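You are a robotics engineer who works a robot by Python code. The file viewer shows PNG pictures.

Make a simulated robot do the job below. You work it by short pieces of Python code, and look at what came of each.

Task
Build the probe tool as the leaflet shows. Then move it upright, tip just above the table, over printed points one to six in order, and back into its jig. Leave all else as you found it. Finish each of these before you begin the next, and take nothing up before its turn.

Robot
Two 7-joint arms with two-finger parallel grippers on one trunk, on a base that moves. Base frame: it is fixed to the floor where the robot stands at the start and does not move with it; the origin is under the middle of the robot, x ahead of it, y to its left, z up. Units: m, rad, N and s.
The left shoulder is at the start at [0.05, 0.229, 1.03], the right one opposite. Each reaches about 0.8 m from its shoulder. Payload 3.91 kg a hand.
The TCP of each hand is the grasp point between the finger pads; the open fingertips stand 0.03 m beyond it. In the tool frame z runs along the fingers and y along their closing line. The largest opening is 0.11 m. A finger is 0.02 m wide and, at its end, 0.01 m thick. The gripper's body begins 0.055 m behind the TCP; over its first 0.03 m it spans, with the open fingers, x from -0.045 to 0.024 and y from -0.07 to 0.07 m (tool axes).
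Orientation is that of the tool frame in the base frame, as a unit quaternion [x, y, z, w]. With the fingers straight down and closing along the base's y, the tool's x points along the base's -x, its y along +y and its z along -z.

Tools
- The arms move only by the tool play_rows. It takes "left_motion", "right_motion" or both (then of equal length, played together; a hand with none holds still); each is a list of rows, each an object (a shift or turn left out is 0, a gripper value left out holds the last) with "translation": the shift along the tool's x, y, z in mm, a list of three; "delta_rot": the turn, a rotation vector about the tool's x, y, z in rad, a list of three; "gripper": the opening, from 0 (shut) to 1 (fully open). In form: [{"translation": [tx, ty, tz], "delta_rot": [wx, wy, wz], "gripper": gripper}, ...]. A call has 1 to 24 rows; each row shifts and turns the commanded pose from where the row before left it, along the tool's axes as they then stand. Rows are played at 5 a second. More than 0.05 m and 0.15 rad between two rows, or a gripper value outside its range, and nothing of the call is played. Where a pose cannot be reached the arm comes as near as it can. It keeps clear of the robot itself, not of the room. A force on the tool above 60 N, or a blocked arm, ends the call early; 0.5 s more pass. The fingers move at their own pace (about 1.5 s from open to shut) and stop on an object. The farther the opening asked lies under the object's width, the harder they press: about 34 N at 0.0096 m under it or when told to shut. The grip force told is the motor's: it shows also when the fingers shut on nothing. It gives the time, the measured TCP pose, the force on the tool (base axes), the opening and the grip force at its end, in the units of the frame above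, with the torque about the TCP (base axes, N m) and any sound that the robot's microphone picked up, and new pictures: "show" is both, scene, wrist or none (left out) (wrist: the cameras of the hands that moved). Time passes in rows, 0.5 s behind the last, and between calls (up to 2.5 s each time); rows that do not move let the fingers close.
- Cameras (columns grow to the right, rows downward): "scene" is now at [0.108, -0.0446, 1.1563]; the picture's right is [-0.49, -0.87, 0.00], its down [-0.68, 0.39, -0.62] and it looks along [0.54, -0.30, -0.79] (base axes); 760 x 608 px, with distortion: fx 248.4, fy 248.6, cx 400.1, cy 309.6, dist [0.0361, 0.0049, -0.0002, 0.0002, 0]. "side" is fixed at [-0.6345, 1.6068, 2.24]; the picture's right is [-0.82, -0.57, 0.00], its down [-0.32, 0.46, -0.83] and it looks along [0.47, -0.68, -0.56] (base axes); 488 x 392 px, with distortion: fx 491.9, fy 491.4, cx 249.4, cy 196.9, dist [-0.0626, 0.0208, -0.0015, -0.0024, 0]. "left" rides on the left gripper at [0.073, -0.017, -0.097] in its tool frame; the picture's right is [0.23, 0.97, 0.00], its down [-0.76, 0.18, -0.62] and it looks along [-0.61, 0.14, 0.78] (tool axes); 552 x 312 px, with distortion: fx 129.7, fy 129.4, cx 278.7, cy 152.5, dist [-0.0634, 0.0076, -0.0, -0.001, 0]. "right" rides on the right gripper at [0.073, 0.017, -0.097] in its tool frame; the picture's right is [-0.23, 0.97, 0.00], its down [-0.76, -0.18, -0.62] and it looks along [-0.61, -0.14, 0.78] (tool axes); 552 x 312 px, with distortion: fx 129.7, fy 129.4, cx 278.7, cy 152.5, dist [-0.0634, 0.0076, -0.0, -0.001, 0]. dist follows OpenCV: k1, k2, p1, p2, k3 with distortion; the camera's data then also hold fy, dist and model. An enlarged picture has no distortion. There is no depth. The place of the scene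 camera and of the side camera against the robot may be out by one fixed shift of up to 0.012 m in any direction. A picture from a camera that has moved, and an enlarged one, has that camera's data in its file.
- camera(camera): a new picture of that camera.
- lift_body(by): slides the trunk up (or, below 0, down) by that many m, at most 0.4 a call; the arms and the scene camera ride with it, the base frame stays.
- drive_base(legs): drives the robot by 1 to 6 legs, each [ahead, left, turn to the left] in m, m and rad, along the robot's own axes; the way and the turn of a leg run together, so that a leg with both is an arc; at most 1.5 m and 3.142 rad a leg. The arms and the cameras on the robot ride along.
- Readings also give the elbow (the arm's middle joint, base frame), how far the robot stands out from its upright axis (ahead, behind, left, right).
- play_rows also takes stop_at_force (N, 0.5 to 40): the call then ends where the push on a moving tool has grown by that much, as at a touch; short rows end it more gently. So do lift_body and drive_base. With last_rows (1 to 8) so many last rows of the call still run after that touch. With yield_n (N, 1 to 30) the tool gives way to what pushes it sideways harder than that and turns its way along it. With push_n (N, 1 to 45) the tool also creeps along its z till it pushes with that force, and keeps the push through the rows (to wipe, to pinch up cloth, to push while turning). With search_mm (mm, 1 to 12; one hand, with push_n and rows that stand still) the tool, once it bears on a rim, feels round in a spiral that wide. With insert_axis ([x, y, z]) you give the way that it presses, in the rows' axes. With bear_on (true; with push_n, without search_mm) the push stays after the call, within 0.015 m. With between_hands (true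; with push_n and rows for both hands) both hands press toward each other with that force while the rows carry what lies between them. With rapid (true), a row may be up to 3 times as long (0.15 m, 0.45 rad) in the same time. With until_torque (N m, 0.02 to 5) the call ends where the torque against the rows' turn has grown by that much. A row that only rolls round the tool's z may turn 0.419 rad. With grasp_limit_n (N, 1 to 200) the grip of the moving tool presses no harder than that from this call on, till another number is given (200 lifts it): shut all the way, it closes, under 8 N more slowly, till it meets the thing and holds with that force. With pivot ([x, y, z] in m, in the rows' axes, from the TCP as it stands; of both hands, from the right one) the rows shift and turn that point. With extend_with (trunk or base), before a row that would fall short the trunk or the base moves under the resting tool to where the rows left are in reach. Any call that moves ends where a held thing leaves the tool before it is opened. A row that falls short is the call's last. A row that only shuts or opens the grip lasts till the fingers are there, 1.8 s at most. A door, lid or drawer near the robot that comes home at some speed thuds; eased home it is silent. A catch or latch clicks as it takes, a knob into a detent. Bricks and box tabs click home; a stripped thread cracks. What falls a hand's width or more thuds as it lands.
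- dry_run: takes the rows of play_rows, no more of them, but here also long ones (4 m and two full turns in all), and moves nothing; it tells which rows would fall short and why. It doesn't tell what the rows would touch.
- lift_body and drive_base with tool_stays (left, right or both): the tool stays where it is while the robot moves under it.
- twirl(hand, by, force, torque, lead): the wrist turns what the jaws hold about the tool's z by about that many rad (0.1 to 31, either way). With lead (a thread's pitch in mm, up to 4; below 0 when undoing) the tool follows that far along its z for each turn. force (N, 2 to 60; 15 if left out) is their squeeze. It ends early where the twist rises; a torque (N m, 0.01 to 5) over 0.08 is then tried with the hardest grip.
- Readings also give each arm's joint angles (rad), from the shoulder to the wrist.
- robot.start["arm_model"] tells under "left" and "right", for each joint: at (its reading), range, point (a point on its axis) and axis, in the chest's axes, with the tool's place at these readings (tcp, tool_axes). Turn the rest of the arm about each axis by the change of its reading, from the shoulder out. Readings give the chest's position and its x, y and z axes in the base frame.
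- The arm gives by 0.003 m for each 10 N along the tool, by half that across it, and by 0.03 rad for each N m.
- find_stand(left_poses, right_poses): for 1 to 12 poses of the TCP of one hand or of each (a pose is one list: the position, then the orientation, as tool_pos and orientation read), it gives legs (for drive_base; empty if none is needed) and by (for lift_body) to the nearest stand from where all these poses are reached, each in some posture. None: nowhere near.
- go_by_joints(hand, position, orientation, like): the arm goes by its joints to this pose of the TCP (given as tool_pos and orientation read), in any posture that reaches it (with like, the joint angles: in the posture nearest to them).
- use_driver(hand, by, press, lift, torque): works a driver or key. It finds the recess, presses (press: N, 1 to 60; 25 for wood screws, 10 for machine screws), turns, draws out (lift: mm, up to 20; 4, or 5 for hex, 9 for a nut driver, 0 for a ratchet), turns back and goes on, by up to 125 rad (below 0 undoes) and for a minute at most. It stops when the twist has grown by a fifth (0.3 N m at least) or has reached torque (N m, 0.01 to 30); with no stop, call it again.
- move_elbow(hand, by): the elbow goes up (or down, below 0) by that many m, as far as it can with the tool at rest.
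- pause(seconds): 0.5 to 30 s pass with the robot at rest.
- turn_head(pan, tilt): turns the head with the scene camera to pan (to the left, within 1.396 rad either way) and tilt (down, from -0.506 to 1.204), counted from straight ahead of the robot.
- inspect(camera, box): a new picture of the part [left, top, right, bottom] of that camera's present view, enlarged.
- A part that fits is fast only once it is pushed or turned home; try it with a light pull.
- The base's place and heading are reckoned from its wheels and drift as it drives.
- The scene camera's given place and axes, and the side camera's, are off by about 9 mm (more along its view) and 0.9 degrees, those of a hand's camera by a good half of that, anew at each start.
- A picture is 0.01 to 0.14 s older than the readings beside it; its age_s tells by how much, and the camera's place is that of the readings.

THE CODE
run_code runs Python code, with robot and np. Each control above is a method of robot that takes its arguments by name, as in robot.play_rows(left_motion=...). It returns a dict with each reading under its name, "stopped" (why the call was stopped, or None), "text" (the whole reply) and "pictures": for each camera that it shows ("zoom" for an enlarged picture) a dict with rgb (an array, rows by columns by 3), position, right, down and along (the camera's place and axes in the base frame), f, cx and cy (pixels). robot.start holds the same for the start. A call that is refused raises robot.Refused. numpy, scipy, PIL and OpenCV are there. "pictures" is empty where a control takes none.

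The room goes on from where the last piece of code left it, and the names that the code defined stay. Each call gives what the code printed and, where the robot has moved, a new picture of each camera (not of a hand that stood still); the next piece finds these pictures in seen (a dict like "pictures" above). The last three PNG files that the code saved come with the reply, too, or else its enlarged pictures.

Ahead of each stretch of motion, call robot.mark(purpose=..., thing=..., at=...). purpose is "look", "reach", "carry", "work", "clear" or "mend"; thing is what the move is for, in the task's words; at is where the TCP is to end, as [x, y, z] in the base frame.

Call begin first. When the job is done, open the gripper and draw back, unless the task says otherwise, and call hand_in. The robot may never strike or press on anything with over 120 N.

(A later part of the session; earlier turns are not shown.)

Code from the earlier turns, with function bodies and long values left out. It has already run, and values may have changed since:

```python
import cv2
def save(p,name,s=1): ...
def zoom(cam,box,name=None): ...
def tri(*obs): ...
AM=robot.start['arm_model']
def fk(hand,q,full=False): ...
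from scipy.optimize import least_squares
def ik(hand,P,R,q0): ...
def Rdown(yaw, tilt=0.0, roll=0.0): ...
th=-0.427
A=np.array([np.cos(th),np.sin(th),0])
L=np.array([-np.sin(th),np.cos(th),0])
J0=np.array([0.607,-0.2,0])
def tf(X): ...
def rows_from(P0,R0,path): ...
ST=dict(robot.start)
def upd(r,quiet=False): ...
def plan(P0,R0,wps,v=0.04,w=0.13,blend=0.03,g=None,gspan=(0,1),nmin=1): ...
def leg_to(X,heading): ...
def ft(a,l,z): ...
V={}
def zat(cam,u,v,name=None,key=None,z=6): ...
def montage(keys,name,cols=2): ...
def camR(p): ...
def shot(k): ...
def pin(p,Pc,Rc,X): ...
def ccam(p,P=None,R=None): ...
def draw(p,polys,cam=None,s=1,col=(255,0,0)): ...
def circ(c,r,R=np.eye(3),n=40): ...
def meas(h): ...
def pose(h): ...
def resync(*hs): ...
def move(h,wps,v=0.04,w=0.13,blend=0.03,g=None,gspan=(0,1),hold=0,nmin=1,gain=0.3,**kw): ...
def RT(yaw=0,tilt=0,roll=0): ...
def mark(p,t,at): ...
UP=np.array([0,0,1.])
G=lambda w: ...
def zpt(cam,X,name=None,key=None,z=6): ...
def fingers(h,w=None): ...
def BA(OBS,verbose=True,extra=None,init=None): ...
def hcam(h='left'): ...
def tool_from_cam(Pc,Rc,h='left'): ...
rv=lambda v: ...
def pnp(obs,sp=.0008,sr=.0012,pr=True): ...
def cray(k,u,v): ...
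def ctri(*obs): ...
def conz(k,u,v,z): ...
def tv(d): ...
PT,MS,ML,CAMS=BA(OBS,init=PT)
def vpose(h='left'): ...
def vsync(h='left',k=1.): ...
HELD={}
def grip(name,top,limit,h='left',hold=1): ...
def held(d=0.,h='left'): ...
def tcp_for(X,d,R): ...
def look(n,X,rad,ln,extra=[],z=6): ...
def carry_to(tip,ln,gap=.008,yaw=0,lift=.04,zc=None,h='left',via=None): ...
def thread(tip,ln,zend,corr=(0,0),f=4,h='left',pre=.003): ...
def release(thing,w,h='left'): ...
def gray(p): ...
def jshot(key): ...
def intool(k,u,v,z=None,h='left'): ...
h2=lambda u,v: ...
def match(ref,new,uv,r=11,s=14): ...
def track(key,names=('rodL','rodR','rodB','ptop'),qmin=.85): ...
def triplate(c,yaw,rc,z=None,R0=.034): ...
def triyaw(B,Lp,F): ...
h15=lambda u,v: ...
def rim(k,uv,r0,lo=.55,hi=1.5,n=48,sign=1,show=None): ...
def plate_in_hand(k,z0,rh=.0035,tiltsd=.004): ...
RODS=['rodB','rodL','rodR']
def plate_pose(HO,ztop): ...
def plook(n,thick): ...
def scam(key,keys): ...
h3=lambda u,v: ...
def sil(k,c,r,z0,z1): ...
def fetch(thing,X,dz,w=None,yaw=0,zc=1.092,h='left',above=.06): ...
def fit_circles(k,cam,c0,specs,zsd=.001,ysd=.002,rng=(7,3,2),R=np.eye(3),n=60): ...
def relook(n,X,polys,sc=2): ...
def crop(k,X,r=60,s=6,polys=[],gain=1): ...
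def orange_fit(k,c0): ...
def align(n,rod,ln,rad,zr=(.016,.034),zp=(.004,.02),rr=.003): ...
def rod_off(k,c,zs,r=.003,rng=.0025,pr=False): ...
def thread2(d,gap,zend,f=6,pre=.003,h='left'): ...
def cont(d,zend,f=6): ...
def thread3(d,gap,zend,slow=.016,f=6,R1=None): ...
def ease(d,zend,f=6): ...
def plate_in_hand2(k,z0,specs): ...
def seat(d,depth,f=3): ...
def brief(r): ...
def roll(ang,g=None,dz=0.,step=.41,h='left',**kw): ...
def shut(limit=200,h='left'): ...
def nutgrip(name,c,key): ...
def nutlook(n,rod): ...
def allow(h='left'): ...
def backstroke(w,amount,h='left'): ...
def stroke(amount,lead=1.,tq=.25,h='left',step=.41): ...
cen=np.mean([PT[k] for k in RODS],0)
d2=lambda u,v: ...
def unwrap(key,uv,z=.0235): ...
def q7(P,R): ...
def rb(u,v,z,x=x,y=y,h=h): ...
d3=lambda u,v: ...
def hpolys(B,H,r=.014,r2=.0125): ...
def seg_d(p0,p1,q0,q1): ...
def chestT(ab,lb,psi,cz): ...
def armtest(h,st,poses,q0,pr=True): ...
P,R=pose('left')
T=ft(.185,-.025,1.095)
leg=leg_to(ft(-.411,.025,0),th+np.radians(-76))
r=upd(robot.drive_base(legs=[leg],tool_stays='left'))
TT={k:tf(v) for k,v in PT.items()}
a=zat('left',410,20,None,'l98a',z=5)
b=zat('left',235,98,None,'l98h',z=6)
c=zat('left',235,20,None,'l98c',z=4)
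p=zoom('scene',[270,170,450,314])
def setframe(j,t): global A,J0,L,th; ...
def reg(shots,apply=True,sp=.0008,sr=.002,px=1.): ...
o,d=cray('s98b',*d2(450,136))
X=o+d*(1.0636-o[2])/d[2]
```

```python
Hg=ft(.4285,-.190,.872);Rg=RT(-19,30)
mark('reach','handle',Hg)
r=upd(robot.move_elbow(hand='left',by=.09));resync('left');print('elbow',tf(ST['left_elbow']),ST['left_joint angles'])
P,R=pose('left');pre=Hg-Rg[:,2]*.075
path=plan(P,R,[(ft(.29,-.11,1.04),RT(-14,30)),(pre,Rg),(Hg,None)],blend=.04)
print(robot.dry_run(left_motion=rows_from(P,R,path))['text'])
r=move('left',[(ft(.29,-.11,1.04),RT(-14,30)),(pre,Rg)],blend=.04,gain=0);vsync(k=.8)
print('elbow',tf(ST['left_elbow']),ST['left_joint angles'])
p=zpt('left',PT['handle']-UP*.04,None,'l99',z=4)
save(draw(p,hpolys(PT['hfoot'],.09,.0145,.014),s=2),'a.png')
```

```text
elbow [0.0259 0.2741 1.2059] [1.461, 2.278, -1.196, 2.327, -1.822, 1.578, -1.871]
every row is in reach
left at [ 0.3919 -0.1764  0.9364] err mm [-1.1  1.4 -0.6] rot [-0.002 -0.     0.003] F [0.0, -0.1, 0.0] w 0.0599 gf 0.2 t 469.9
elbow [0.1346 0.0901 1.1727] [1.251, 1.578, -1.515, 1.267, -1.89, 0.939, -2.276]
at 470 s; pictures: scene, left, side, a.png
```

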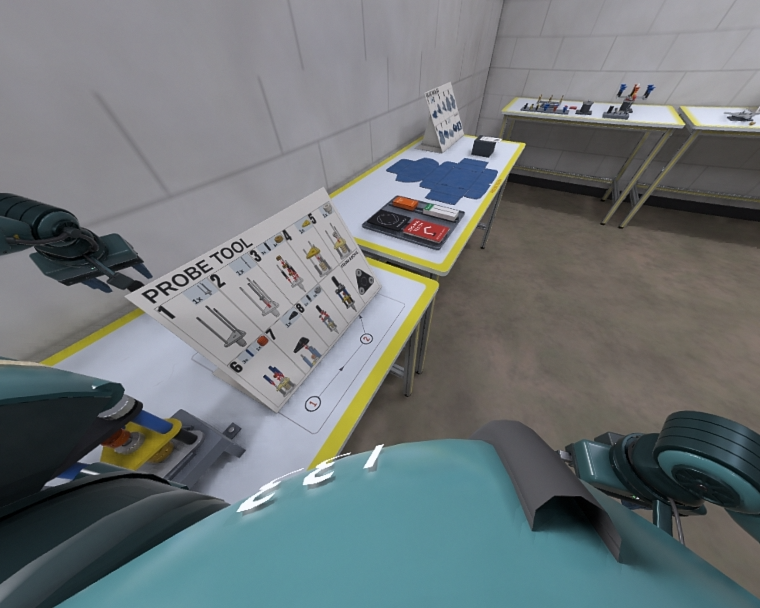

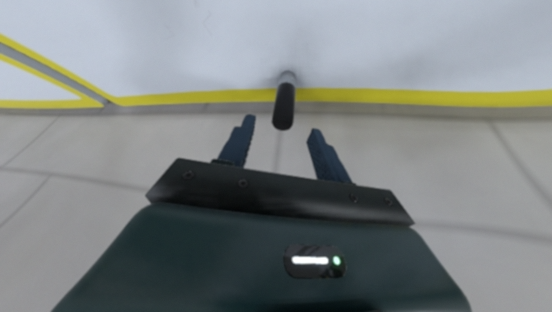

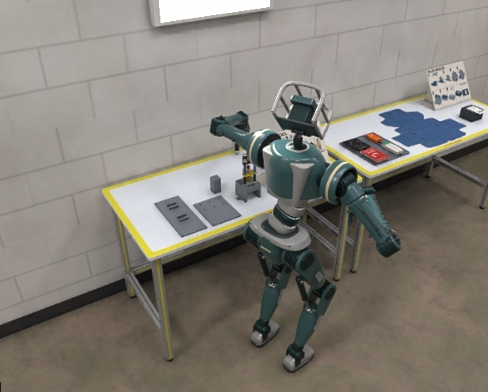

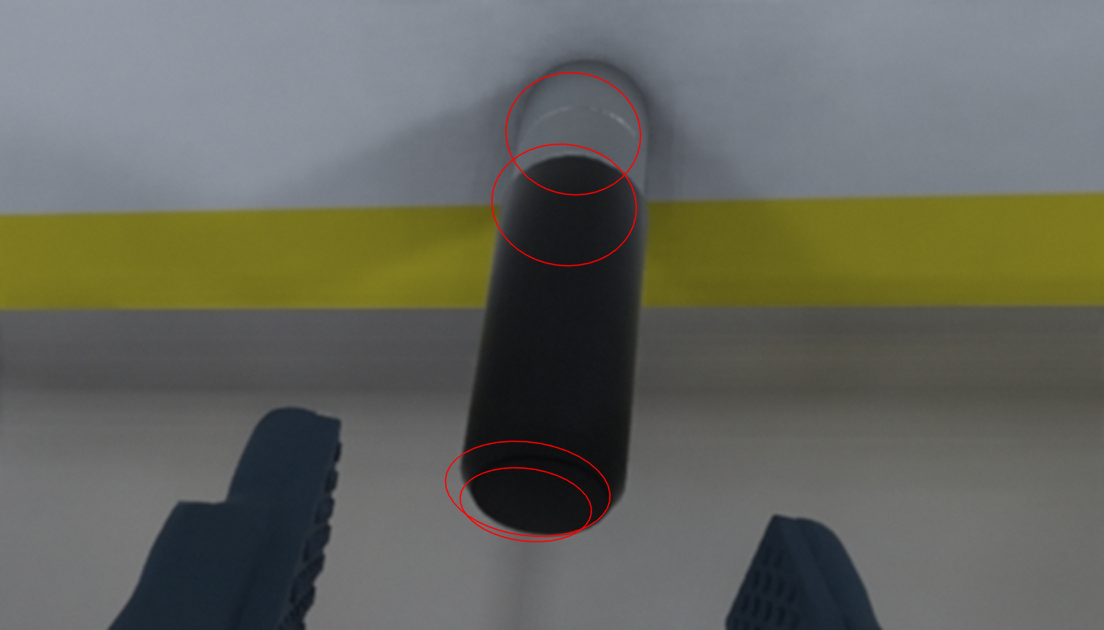

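```python
B=conz('l99',*d2(583,122),.801);print('foot',tf(B))
o,d=cray('l99',*d2(542,497));s=((B-o)[:2]@d[:2])/(d[:2]@d[:2]);Tp=o+d*s;print('top',tf(Tp))
Hg=np.r_[(B[:2]+Tp[:2])/2,.872]
r=move('left',[(Hg-Rg[:,2]*.04,Rg),(Hg,None)],v=.025,g=G(.046),gain=0);assert not r['stopped'];vsync(k=.8)
print('elbow',tf(ST['left_elbow']),'off',tv(pose('left')[0]-Hg))
p=zpt('left',B+UP*.045,None,'l100',z=2.2)
save(draw(p,hpolys(B,Tp[2]-.801,.0145,.014),s=2),'a.png')
```

```text
foot [ 0.4259 -0.1873  0.801 ]
top [ 0.426  -0.1864  0.8911]
left at [ 0.4252 -0.1863  0.8716] err mm [-0.7  0.6 -0.4] rot [-0.001 -0.006 -0.007] F [-0.2, 0.2, -0.1] w 0.046 gf 0.3 t 471.4
elbow [0.1334 0.039  1.1441] off [-0.4  0.4 -0.6]
at 471 s; pictures: scene, left, side, a.png
```

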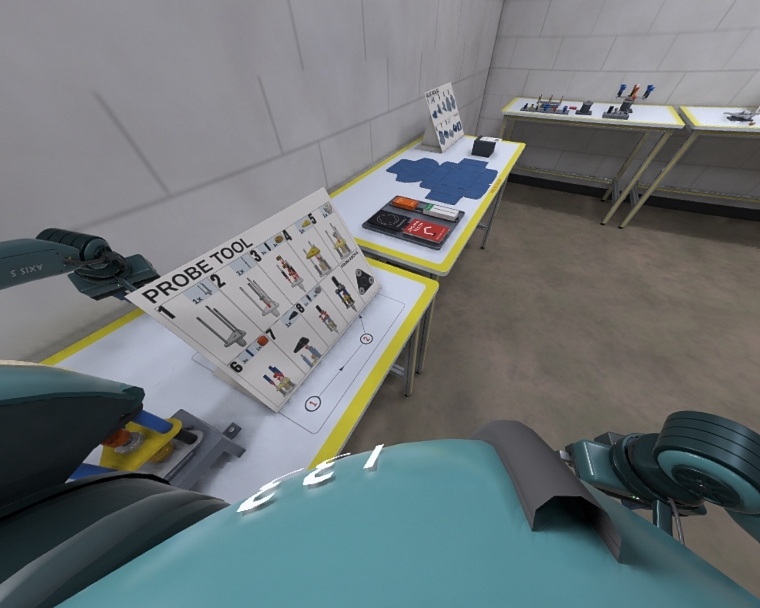

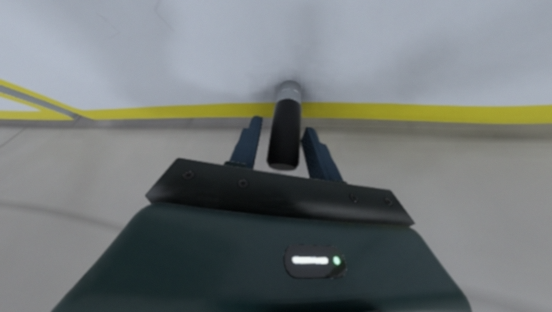

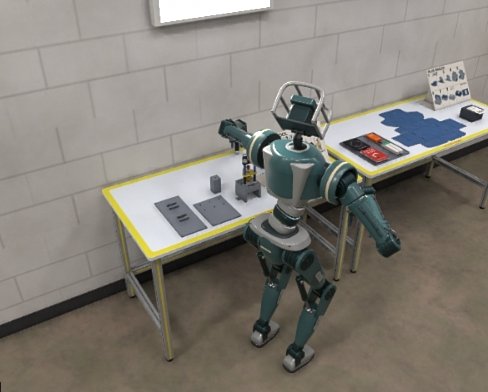

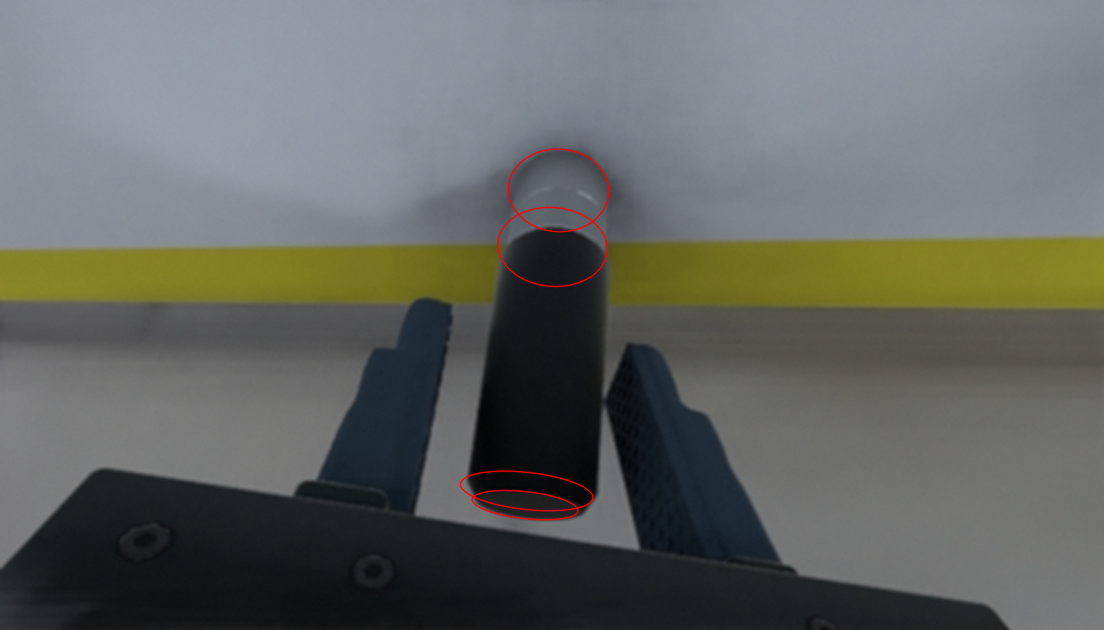

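```python
r=move('left',[(pose('left')[0],None)],g=0,gain=0,hold=3);vsync(k=.6)
P,R=pose('left');HELD.clear();HELD.update(name='handle',top=R.T@(np.r_[Hg[:2],.891]-P),ax=R.T@UP);print(HELD)
def emu(h,st,poses,pr=True):
    """dry run of table-frame poses as if the robot stood at st"""
    C,Rc=chestT(*st);C0=np.array(ST['chest position']);R0=np.array(ST['chest axes']).T
    path=[(C0+R0@Rc.T@(np.array(P)-C),R0@Rc.T@Rdown(np.radians(y),np.radians(t),np.radians(ro[0] if ro else 0)),None) for P,y,t,*ro in poses]
    t=robot.dry_run(**{h+'_motion':rows_from(*pose(h),path)})['text']
    if pr: print(h,st,t)
    return t
TR=[((0,0,1.14),-60,30),((0,0,1.085),0,0),((0,0,1.18),0,0),((-.1,-.17,1.085),0,0),((-.113,-.36,1.085),0,0),((0,-.47,1.085),0,0),((.15,-.44,1.085),0,0),((.17,-.29,1.085),0,0),((.135,-.17,1.085),0,0)]
for st in[(-.37,-.29,0,1.28),(-.385,-.29,-10,1.28),(-.39,-.26,-15,1.28)]:
    for yaw in(0,90,-90):
        emu('left',st,[TR[0]]+[(p,yaw,t) for p,y,t in TR[1:]])
```

```text
left at [ 0.4257 -0.186   0.8717] err mm [0.2 0.4 0.3] rot [-0.002 -0.003 -0.003] F [0.3, 0.6, 0.9] w 0.0282 gf 33.9 t 472.7 left_mean force: [0.37, 0.2, 0.4] right_mean force: [0.06, 0.09, -0.23]
{'name': 'handle', 'top': array([-0.0103, -0.0004, -0.0168]), 'ax': array([-0.5039,  0.0038, -0.8638])}
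left (-0.37, -0.29, 0, 1.28) left hand would fall short: row 1, 2, 7 (row 1: joint 7 at its end (1 is at the shoulder); short by 0.249 m and 1.012 rad; another posture of the arm reaches the last pose; with extend_with the robot looks for a place from which the rows are in reach)
left (-0.37, -0.29, 0, 1.28) left hand would fall short: row 1, 2, 7 (row 1: joint 7 at its end (1 is at the shoulder); short by 0.249 m and 1.012 rad; another posture of the arm reaches the last pose; with extend_with the robot looks for a place from which the rows are in reach)
left (-0.37, -0.29, 0, 1.28) left hand would fall short: row 1, 2, 3, 4, 5, 6, 7, 8, 9 (row 1: joint 7 at its end (1 is at the shoulder); short by 0.249 m and 1.012 rad; another posture of the arm reaches the last pose; with extend_with the robot looks for a place from which the rows are in reach)
left (-0.385, -0.29, -10, 1.28) left hand would fall short: row 1, 2, 4 (row 1: joint 7 at its end (1 is at the shoulder); short by 0.225 m and 0.942 rad; another posture of the arm reaches the last pose; with extend_with the robot looks for a place from which the rows are in reach)
left (-0.385, -0.29, -10, 1.28) left hand would fall short: row 1, 2, 4 (row 1: joint 7 at its end (1 is at the shoulder); short by 0.225 m and 0.942 rad; another posture of the arm reaches the last pose; with extend_with the robot looks for a place from which the rows are in reach)
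left (-0.385, -0.29, -10, 1.28) left hand would fall short: row 1, 2, 3, 4, 5, 6, 7, 8, 9 (row 1: joint 7 at its end (1 is at the shoulder); short by 0.225 m and 0.942 rad; another posture of the arm reaches the last pose; with extend_with the robot looks for a place from which the rows are in reach)
left (-0.39, -0.26, -15, 1.28) left hand would fall short: row 1, 2, 4 (row 1: joint 7 at its end (1 is at the shoulder); short by 0.207 m and 0.82 rad; another posture of the arm reaches the last pose; with extend_with the robot looks for a place from which the rows are in reach)
left (-0.39, -0.26, -15, 1.28) left hand would fall short: row 1, 2, 4 (row 1: joint 7 at its end (1 is at the shoulder); short by 0.207 m and 0.82 rad; another posture of the arm reaches the last pose; with extend_with the robot looks for a place from which the rows are in reach)
left (-0.39, -0.26, -15, 1.28) left hand would fall short: row 1, 2, 3, 4, 5, 6, 7, 8, 9 (row 1: joint 7 at its end (1 is at the shoulder); short by 0.207 m and 0.82 rad; another posture of the arm reaches the last pose; with extend_with the robot looks for a place from which the rows are in reach)
at 473 s; pictures: scene, left, side
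```

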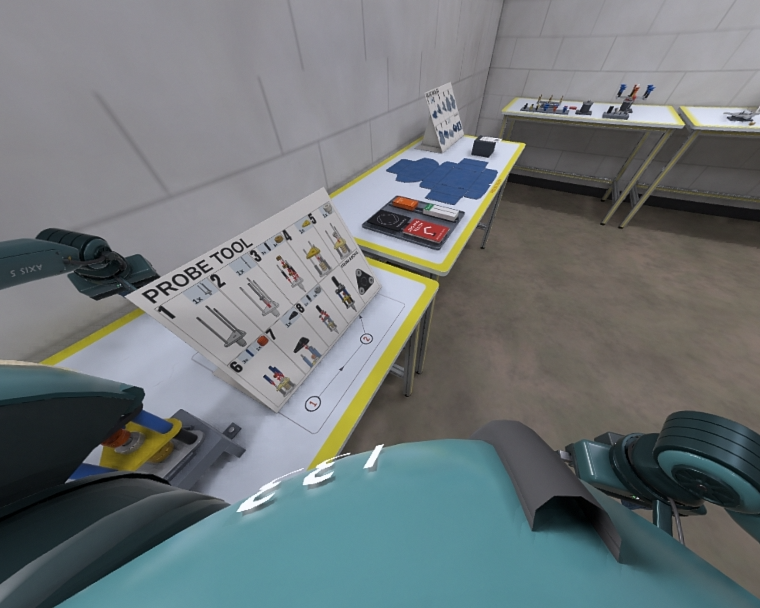

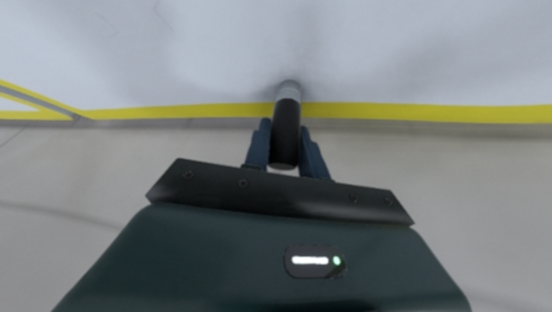

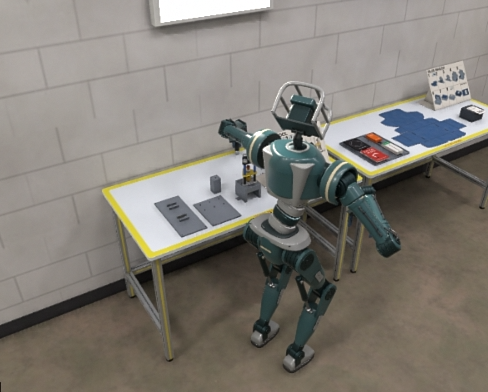

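```python
import re
q=ST['left_joint angles']
for st in[(-.37,-.31,0,1.28),(-.385,-.29,-5,1.28),(-.385,-.33,0,1.28),(-.40,-.33,-5,1.28)]:
    print(st)
    for yaw in(20,90):
        poses=[((.2,-.03,1.17),0,30),((0,0,1.14),10,30)]+[(p,yaw,t) for p,y,t in TR[1:]]
        t=emu('left',st,poses,pr=False);print('  ',yaw,t[:170])
    armtest('left',st,{str(i):p for i,p in enumerate(poses)},q)
```

```text
(-0.37, -0.31, 0, 1.28)
   20 every row is in reach
   90 every row is in reach
  0       ep 0.0000 d 0.429 margin 0.66 [ 1.64  0.95 -1.49  1.72 -1.88  1.33 -2.35] elb [-0.12  0.16  1.29] clear [0.226 0.226 0.207]
  1       ep 0.0000 d 0.234 margin 0.03 [ 1.61  1.47 -1.5   2.49 -1.97  1.45 -1.93] elb [-0.27  0.23  1.28] clear [0.265 0.265 0.204]
  2       ep 0.0000 d 0.327 margin 0.37 [ 1.54  1.28 -1.55  2.14 -1.59  1.57 -0.71] elb [-0.21  0.21  1.28] clear [0.203 0.203 0.16 ]
  3       ep 0.0000 d 0.339 margin 0.21 [ 1.72  1.25 -1.43  2.1  -1.38  1.79 -0.7 ] elb [-0.2   0.21  1.3 ] clear [0.284 0.284 0.245]
  4       ep 0.0000 d 0.237 margin 0.04 [ 1.51  0.79 -1.54  2.48 -1.6   1.6   0.11] elb [-0.09  0.13  1.27] clear [0.227 0.227 0.171]
  5       ep 0.0000 d 0.349 margin 0.40 [ 1.52  0.06 -1.55  2.06 -1.61  1.61  0.42] elb [-0.01 -0.08  1.26] clear [0.171 0.171 0.161]
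  6       ep 0.0000 d 0.506 margin 0.16 [ 1.53 -0.24 -1.55  1.33 -1.61  1.59 -0.01] elb [-0.02 -0.17  1.27] clear [0.173 0.182 0.204]
  7       ep 0.0000 d 0.592 margin 0.05 [ 1.55 -0.35 -1.54  0.63 -1.61  1.58 -0.59] elb [-0.03 -0.2   1.27] clear [0.151 0.2   0.224]
  8       ep 0.0000 d 0.532 margin 0.42 [ 1.54  0.16 -1.54  1.16 -1.61  1.58 -0.57] elb [-0.01 -0.05  1.27] clear [0.15  0.153 0.161]
  9       ep 0.0000 d 0.462 margin 0.42 [ 1.53  0.56 -1.54  1.56 -1.6   1.59 -0.58] elb [-0.04  0.07  1.27] clear [0.15  0.15  0.157]
(-0.385, -0.29, -5, 1.28)
   20 every row is in reach
   90 every row is in reach
  0       ep 0.0000 d 0.423 margin 0.66 [ 1.63  1.01 -1.47  1.74 -1.9   1.35 -2.3 ] elb [-0.11  0.17  1.29] clear [0.226 0.226 0.206]
  1       ep 0.0021 d 0.229 margin 0.01 [ 2.31  1.48 -2.21  2.5  -1.95  1.43 -1.85] elb [-0.25  0.24  1.3 ] clear [0.264 0.264 0.204]
  2       ep 0.0000 d 0.319 margin 0.32 [ 2.15  1.29 -2.24  2.17 -1.5   1.4  -0.66] elb [-0.2   0.22  1.33] clear [0.203 0.203 0.16 ]
  3       ep 0.0000 d 0.332 margin 0.38 [ 2.34  1.27 -2.11  2.13 -1.29  1.63 -0.68] elb [-0.2   0.22  1.35] clear [0.284 0.284 0.254]
  4       ep 0.0000 d 0.239 margin 0.04 [ 2.01  0.74 -2.03  2.47 -1.48  1.23  0.16] elb [-0.07  0.11  1.37] clear [0.229 0.233 0.214]
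  5       ep 0.0000 d 0.359 margin 0.45 [ 1.91  0.05 -1.84  2.02 -1.36  1.21  0.4 ] elb [-0.02 -0.09  1.38] clear [0.238 0.262 0.259]
  6       ep 0.0000 d 0.514 margin 0.17 [ 1.77 -0.23 -1.82  1.27 -1.29  1.35 -0.04] elb [-0.03 -0.18  1.33] clear [0.173 0.244 0.252]
  7       ep 0.0000 d 0.598 margin 0.07 [ 1.65 -0.34 -1.84  0.55 -1.29  1.48 -0.62] elb [-0.04 -0.21  1.3 ] clear [0.156 0.22  0.24 ]
  8       ep 0.0000 d 0.534 margin 0.59 [ 1.73  0.19 -1.87  1.15 -1.32  1.4  -0.57] elb [-0.01 -0.05  1.32] clear [0.162 0.18  0.209]
  9       ep 0.0000 d 0.461 margin 0.65 [ 1.8   0.58 -1.91  1.56 -1.38  1.36 -0.56] elb [-0.04  0.07  1.33] clear [0.154 0.159 0.197]
(-0.385, -0.33, 0, 1.28)
   20 every row is in reach
   90 every row is in reach
  0       ep 0.0000 d 0.446 margin 0.57 [ 1.64  0.95 -1.49  1.63 -1.86  1.3  -2.43] elb [-0.14  0.14  1.29] clear [0.226 0.226 0.205]
  1       ep 0.0000 d 0.254 margin 0.10 [ 1.61  1.49 -1.51  2.42 -1.96  1.4  -2.02] elb [-0.29  0.21  1.28] clear [0.265 0.265 0.204]
  2       ep 0.0000 d 0.347 margin 0.44 [ 1.54  1.29 -1.55  2.07 -1.58  1.56 -0.8 ] elb [-0.23  0.2   1.28] clear [0.203 0.203 0.16 ]
  3       ep 0.0000 d 0.358 margin 0.21 [ 1.72  1.26 -1.44  2.02 -1.41  1.8  -0.79] elb [-0.22  0.19  1.3 ] clear [0.284 0.284 0.245]
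  4       ep 0.0000 d 0.244 margin 0.06 [ 1.52  0.88 -1.54  2.45 -1.6   1.59 -0.  ] elb [-0.12  0.13  1.27] clear [0.229 0.231 0.179]
  5       ep 0.0000 d 0.343 margin 0.40 [ 1.52  0.14 -1.55  2.08 -1.61  1.6   0.37] elb [-0.02 -0.07  1.27] clear [0.181 0.181 0.161]
  6       ep 0.0000 d 0.500 margin 0.23 [ 1.54 -0.18 -1.55  1.36 -1.61  1.59 -0.04] elb [-0.03 -0.17  1.27] clear [0.173 0.188 0.206]
  7       ep 0.0000 d 0.592 margin 0.09 [ 1.55 -0.31 -1.55  0.63 -1.61  1.57 -0.63] elb [-0.04 -0.21  1.27] clear [0.151 0.207 0.232]
  8       ep 0.0000 d 0.539 margin 0.43 [ 1.54  0.18 -1.54  1.12 -1.6   1.58 -0.64] elb [-0.02 -0.06  1.27] clear [0.15  0.156 0.165]
  9       ep 0.0000 d 0.474 margin 0.42 [ 1.54  0.58 -1.54  1.5  -1.6   1.58 -0.65] elb [-0.06  0.06  1.27] clear [0.15  0.15  0.158]
(-0.4, -0.33, -5, 1.28)
   20 every row is in reach
   90 every row is in reach
  0       ep 0.0000 d 0.443 margin 0.57 [ 1.62  1.06 -1.46  1.65 -1.87  1.31 -2.44] elb [-0.14  0.14  1.29] clear [0.226 0.226 0.203]
  1       ep 0.0000 d 0.251 margin 0.09 [ 1.59  1.61 -1.49  2.43 -1.96  1.4  -2.04] elb [-0.29  0.21  1.28] clear [0.265 0.265 0.204]
  2       ep 0.0000 d 0.344 margin 0.44 [ 1.53  1.4  -1.54  2.08 -1.58  1.56 -0.81] elb [-0.23  0.19  1.28] clear [0.203 0.203 0.16 ]
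  3       ep 0.0000 d 0.355 margin 0.19 [ 1.71  1.37 -1.41  2.03 -1.41  1.82 -0.8 ] elb [-0.22  0.19  1.29] clear [0.284 0.284 0.243]
  4       ep 0.0000 d 0.238 margin 0.04 [ 1.5   0.99 -1.52  2.47 -1.6   1.6  -0.01] elb [-0.12  0.13  1.27] clear [0.229 0.231 0.178]
  5       ep 0.0000 d 0.336 margin 0.39 [ 1.51  0.24 -1.54  2.11 -1.61  1.61  0.38] elb [-0.02 -0.07  1.26] clear [0.176 0.176 0.159]
  6       ep 0.0000 d 0.493 margin 0.33 [ 1.53 -0.07 -1.54  1.4  -1.62  1.6  -0.02] elb [-0.03 -0.17  1.27] clear [0.173 0.183 0.204]
  7       ep 0.0000 d 0.586 margin 0.22 [ 1.55 -0.18 -1.54  0.71 -1.61  1.58 -0.59] elb [-0.03 -0.2   1.27] clear [0.151 0.2   0.226]
  8       ep 0.0000 d 0.532 margin 0.42 [ 1.54  0.3  -1.53  1.16 -1.61  1.59 -0.62] elb [-0.02 -0.06  1.27] clear [0.15  0.155 0.163]
  9       ep 0.0000 d 0.468 margin 0.42 [ 1.53  0.69 -1.53  1.53 -1.6   1.59 -0.65] elb [-0.06  0.06  1.27] clear [0.15  0.15  0.157]
at 473 s; pictures: scene, side
```

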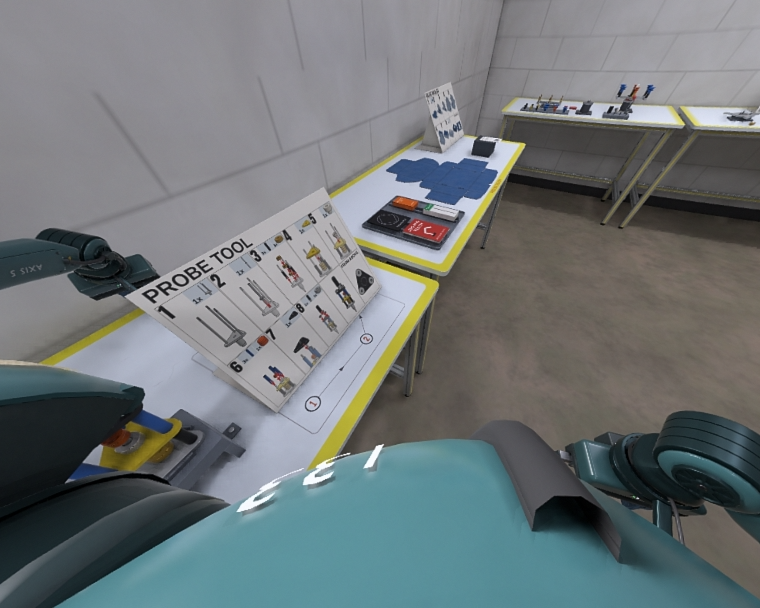

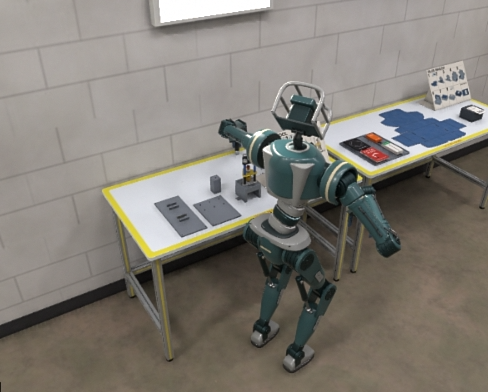

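```python
ub=np.array([.150,0,.2611]);ub/=np.linalg.norm(ub);Lh=np.array([0,1.,0])
def Rleaf(beta,side=1):
    b=np.radians(beta);z=-ub*np.cos(b)+Lh*np.sin(b);x=side*(-Lh*np.cos(b)-ub*np.sin(b));return np.c_[x,np.cross(z,x),z]
def emuR(h,st,poses):
    C,Rc=chestT(*st);C0=np.array(ST['chest position']);R0=np.array(ST['chest axes']).T
    path=[(C0+R0@Rc.T@(np.array(P)-C),R0@Rc.T@R,None) for P,R in poses]
    return robot.dry_run(**{h+'_motion':rows_from(*pose(h),path)})['text']
def ikseq(h,st,poses,q):
    C,Rc=chestT(*st);rg=np.array(AM[h]['range'])
    for P,R in poses:
        q,ep,er=ik(h,Rc.T@(np.array(P)-C),Rc.T@R,np.array(q));p,r,pts,_=fk(h,q,True);W=pts@Rc.T+C
        print(f'     ep {ep:.4f} er {er:.3f} d {np.linalg.norm(W[5]-W[1]):.3f} margin {np.min(np.minimum(q-rg[:,0],rg[:,1]-q)):.2f}',q.round(2),'elb',W[3].round(2))
    return q
top=np.array([.0987,-.334,1.0628]);st=(-.39,-.36,0,1.28)
for side in(1,-1):
  for beta in(15,30,45):
    R=Rleaf(beta,side);g=top-ub*.012
    poses=[((-.08,-.55,1.12),Rdown(side*.8,.2)),(g+ub*.07,R),(g,R),(g+[0,0,.09],R),(g+[-.05,-.48,.09],R)]
    print(side,beta,emuR('right',st,poses)[:230])
    if beta==30: ikseq('right',st,poses,ST['right_joint angles'])
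for yaw in(20,90):
    poses=[((.2,-.03,1.17),0,30),((0,0,1.14),10,30)]+[(p,yaw,t) for p,y,t in TR[1:]]
    print(yaw,emu('left',st,poses,pr=False)[:200])
```

```text
1 15 right hand would fall short: row 1 (row 1: joint 4 at its end (1 is at the shoulder); short by 0.157 m and 0.733 rad; another posture of the arm reaches the last pose; with extend_with the robot looks for a place from which the ro
1 30 right hand would fall short: row 1 (row 1: joint 4 at its end (1 is at the shoulder); short by 0.157 m and 0.733 rad; another posture of the arm reaches the last pose; with extend_with the robot looks for a place from which the ro
     ep 0.0000 er 0.000 d 0.233 margin 0.01 [ 0.74  0.86 -0.53  2.49  1.4  -2.    0.48] elb [-0.18 -0.81  1.14]
     ep 0.0000 er 0.000 d 0.570 margin 0.10 [ 1.19 -0.01 -0.7   0.87  1.44 -1.91 -0.62] elb [-0.04 -0.57  1.18]
     ep 0.0000 er 0.000 d 0.543 margin 0.16 [ 1.    0.06 -0.73  1.09  1.41 -1.84 -0.58] elb [-0.07 -0.59  1.12]
     ep 0.0000 er 0.000 d 0.536 margin 0.05 [ 1.13  0.04 -0.67  1.13  1.49 -1.96 -0.43] elb [-0.05 -0.59  1.16]
     ep 0.0000 er 0.000 d 0.565 margin 0.01 [ 1.83  1.03 -2.05  0.92  2.32 -2.   -1.51] elb [-0.17 -0.84  1.32]
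1 45 right hand would fall short: row 1 (row 1: joint 4 at its end (1 is at the shoulder); short by 0.157 m and 0.733 rad; another posture of the arm reaches the last pose; with extend_with the robot looks for a place from which the ro
-1 15 right hand would fall short: row 1 (row 1: joint 4 at its end (1 is at the shoulder); short by 0.157 m and 0.733 rad; another posture of the arm reaches the last pose; with extend_with the robot looks for a place from which the ro
-1 30 right hand would fall short: row 1 (row 1: joint 4 at its end (1 is at the shoulder); short by 0.157 m and 0.733 rad; another posture of the arm reaches the last pose; with extend_with the robot looks for a place from which the ro
     ep 0.0000 er 0.000 d 0.241 margin 0.01 [ 1.25  0.87 -1.12  2.46  1.44 -2.    2.3 ] elb [-0.13 -0.81  1.22]
     ep 0.0000 er 0.000 d 0.570 margin 0.22 [ 1.28  0.07 -0.97  0.87  1.7  -1.78  2.52] elb [-0.04 -0.59  1.2 ]
     ep 0.0000 er 0.000 d 0.543 margin 0.32 [ 1.12  0.16 -1.    1.09  1.67 -1.68  2.56] elb [-0.06 -0.62  1.15]
     ep 0.0000 er 0.000 d 0.536 margin 0.22 [ 1.25  0.16 -0.94  1.13  1.75 -1.79  2.7 ] elb [-0.04 -0.62  1.19]
     ep 0.0000 er 0.000 d 0.565 margin 0.01 [ 1.83  1.03 -2.05  0.92  2.32 -2.    1.63] elb [-0.17 -0.84  1.32]
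-1 45 right hand would fall short: row 1 (row 1: joint 4 at its end (1 is at the shoulder); short by 0.157 m and 0.733 rad; another posture of the arm reaches the last pose; with extend_with the robot looks for a place from which the ro
20 every row is in reach
90 every row is in reach
at 473 s; pictures: scene, side
```

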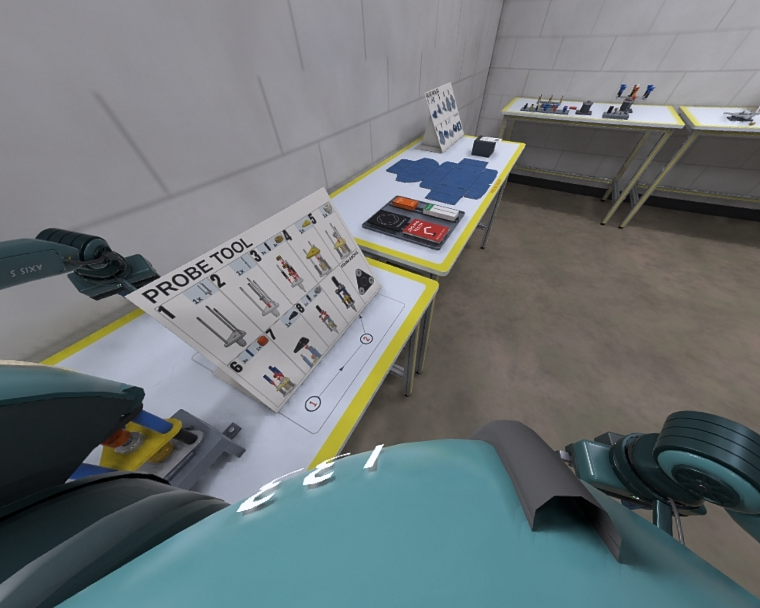

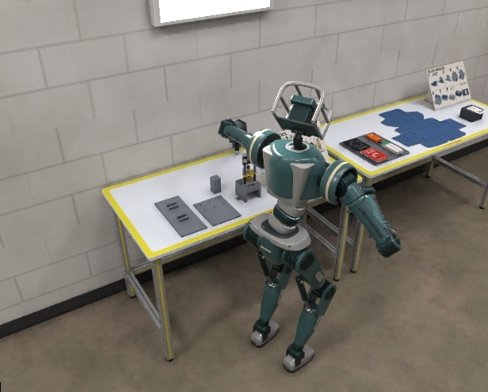

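```python
mark('carry','handle',ft(-.003,-.001,1.095))
P,R=pose('left')
r=move('left',[(P+UP*.05-A*.005,None),(ft(.30,-.10,1.01),RT(-10,30)),(ft(.2,-.02,1.07),RT(0,30))],blend=.04,gain=0);assert not r['stopped']
print('elbow',tf(ST['left_elbow']),ST['left_joint angles'])
r=upd(robot.lift_body(by=.10));resync();print('hand',tf(pose('left')[0]),'F',ST['left_force'],'w',ST['left_grip_width'],ST['chest position'])
leg=leg_to(ft(-.395,-.36,0),th);print(leg)
r=upd(robot.drive_base(legs=[leg],tool_stays='left'));resync();print(r['text'])
r=upd(robot.turn_head(pan=.55,tilt=.85))
print('hand',tf(pose('left')[0]),'elbow',tf(ST['left_elbow']),'base',tf(np.r_[ST['robot x, y, heading'][:2],0]),np.degrees(ST['robot x, y, heading'][2]-th))
```

```text
left at [ 0.2009 -0.0225  1.0723] err mm [ 0.9 -2.5  2.3] rot [ 0.005 -0.001  0.003] F [0.1, -0.2, -0.7] w 0.0282 gf 34.3 t 475.4
elbow [0.0289 0.2668 1.21  ] [1.4, 2.255, -1.253, 2.274, -1.881, 1.543, -1.772]
STOPPED: the arm was blocked (the scanner: something stands in the trunk's way); the commanded pose is now the measured one
hand [ 0.2025 -0.0232  1.1479] F [0.9, -0.2, -0.5] w 0.0282 [0.2461, -0.0042, 1.253]
[0.2715361135250799, -0.3219606594602628, 1.339650359726949]
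time: 489.2
left_tool_pos: [0.7589, -0.3035, 1.1481]
left_orientation: [0.204, 0.945, -0.052, 0.25]
left_force: [0.2, 0.6, 0.0]
left_wrist_torque: [0.04, 0.03, -0.03]
left_grip_width: 0.0282
left_gripper_force: 34.4
left_joint angles: [1.414, 0.937, -1.157, 1.522, -1.951, 1.408, -2.606]
left_elbow: [0.4945, -0.0378, 1.2336]
right_tool_pos: [0.2019, -0.6757, 0.9368]
right_orientation: [0.211, 0.978, -0.001, 0.0]
right_force: [0.9, 0.8, -0.5]
right_wrist_torque: [-0.01, -0.02, 0.02]
right_grip_width: 0.1099
right_gripper_force: 0.1
right_joint angles: [0.002, 0.916, -0.471, 2.489, 0.826, -1.841, 0.974]
right_elbow: [-0.0554, -0.8159, 1.0595]
trunk travel left (down, up): [-0.476, 0.027]
robot x, y, heading: [0.0788, -0.3618, -0.42]
stands out: [0.621, 0.295, 0.537, 0.538]
chest position: [0.0759, -0.3611, 1.2553]
chest axes: [[0.91, -0.4146, 0.0], [0.4146, 0.91, -0.0004], [0.0001, 0.0004, 1.0]]
head pan, tilt: [0.25, 0.848]
stops so far: 1
cut short: leg 1
hand [ 0.1843 -0.0047  1.1481] elbow [-0.1714  0.1134  1.2336] base [-0.3965 -0.3633  0.    ] 2.7129345491085024
at 490 s; pictures: scene, right, left, side
```

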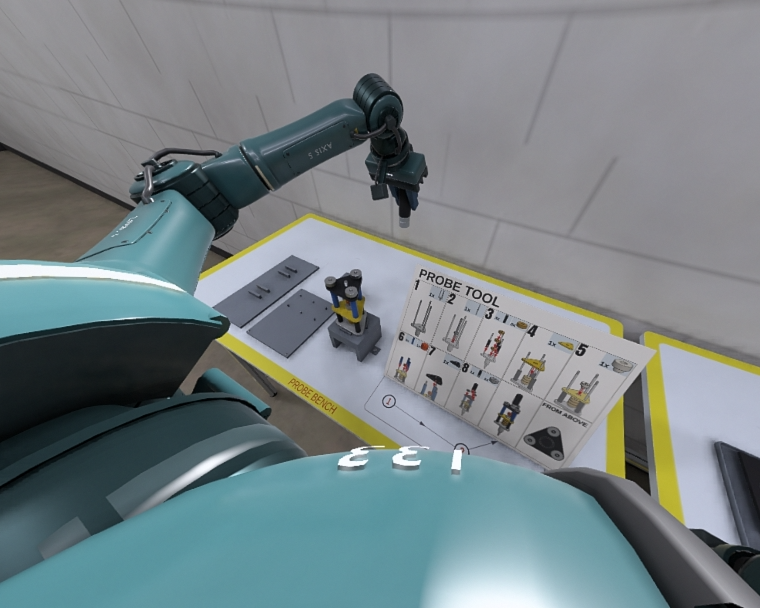

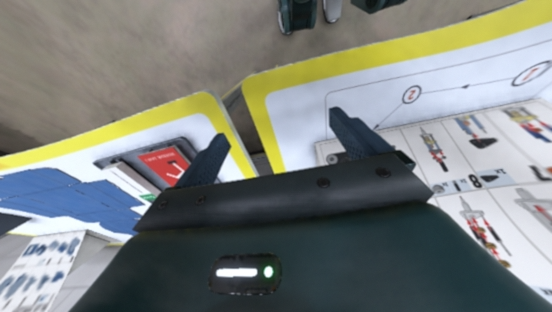

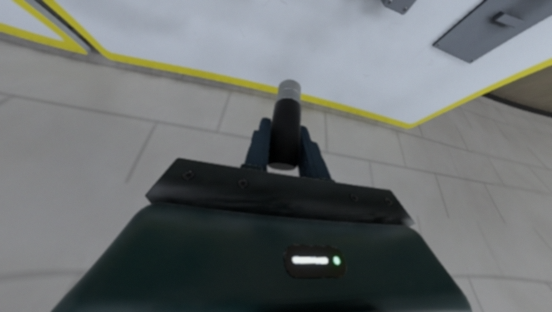

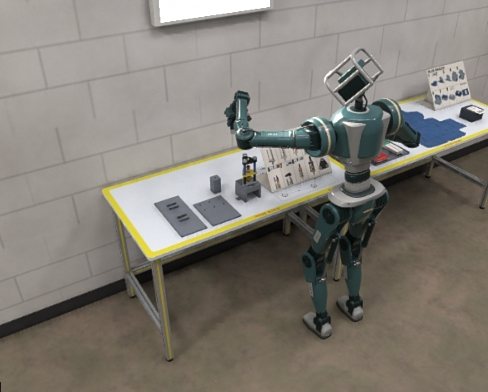

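```python
def shot(cam,box,key):
    p=zoom(cam,box);p['cam']=cam;V[key]=p;CAMS.pop(key,None);return p
a=shot('scene',[290,260,416,361],'s101a');b=shot('scene',[350,335,476,436],'s101b');c=shot('scene',[215,250,341,361],'s101c')
save(cv2.resize(a['rgb'],None,fx=2,fy=2),'a.png');save(cv2.resize(b['rgb'],None,fx=2,fy=2),'b.png');save(cv2.resize(c['rgb'],None,fx=2,fy=2),'c.png')
print(ST['head pan, tilt'])
```

```text
[0.548, 0.848]
at 490 s; pictures: a.png, b.png, c.png
```

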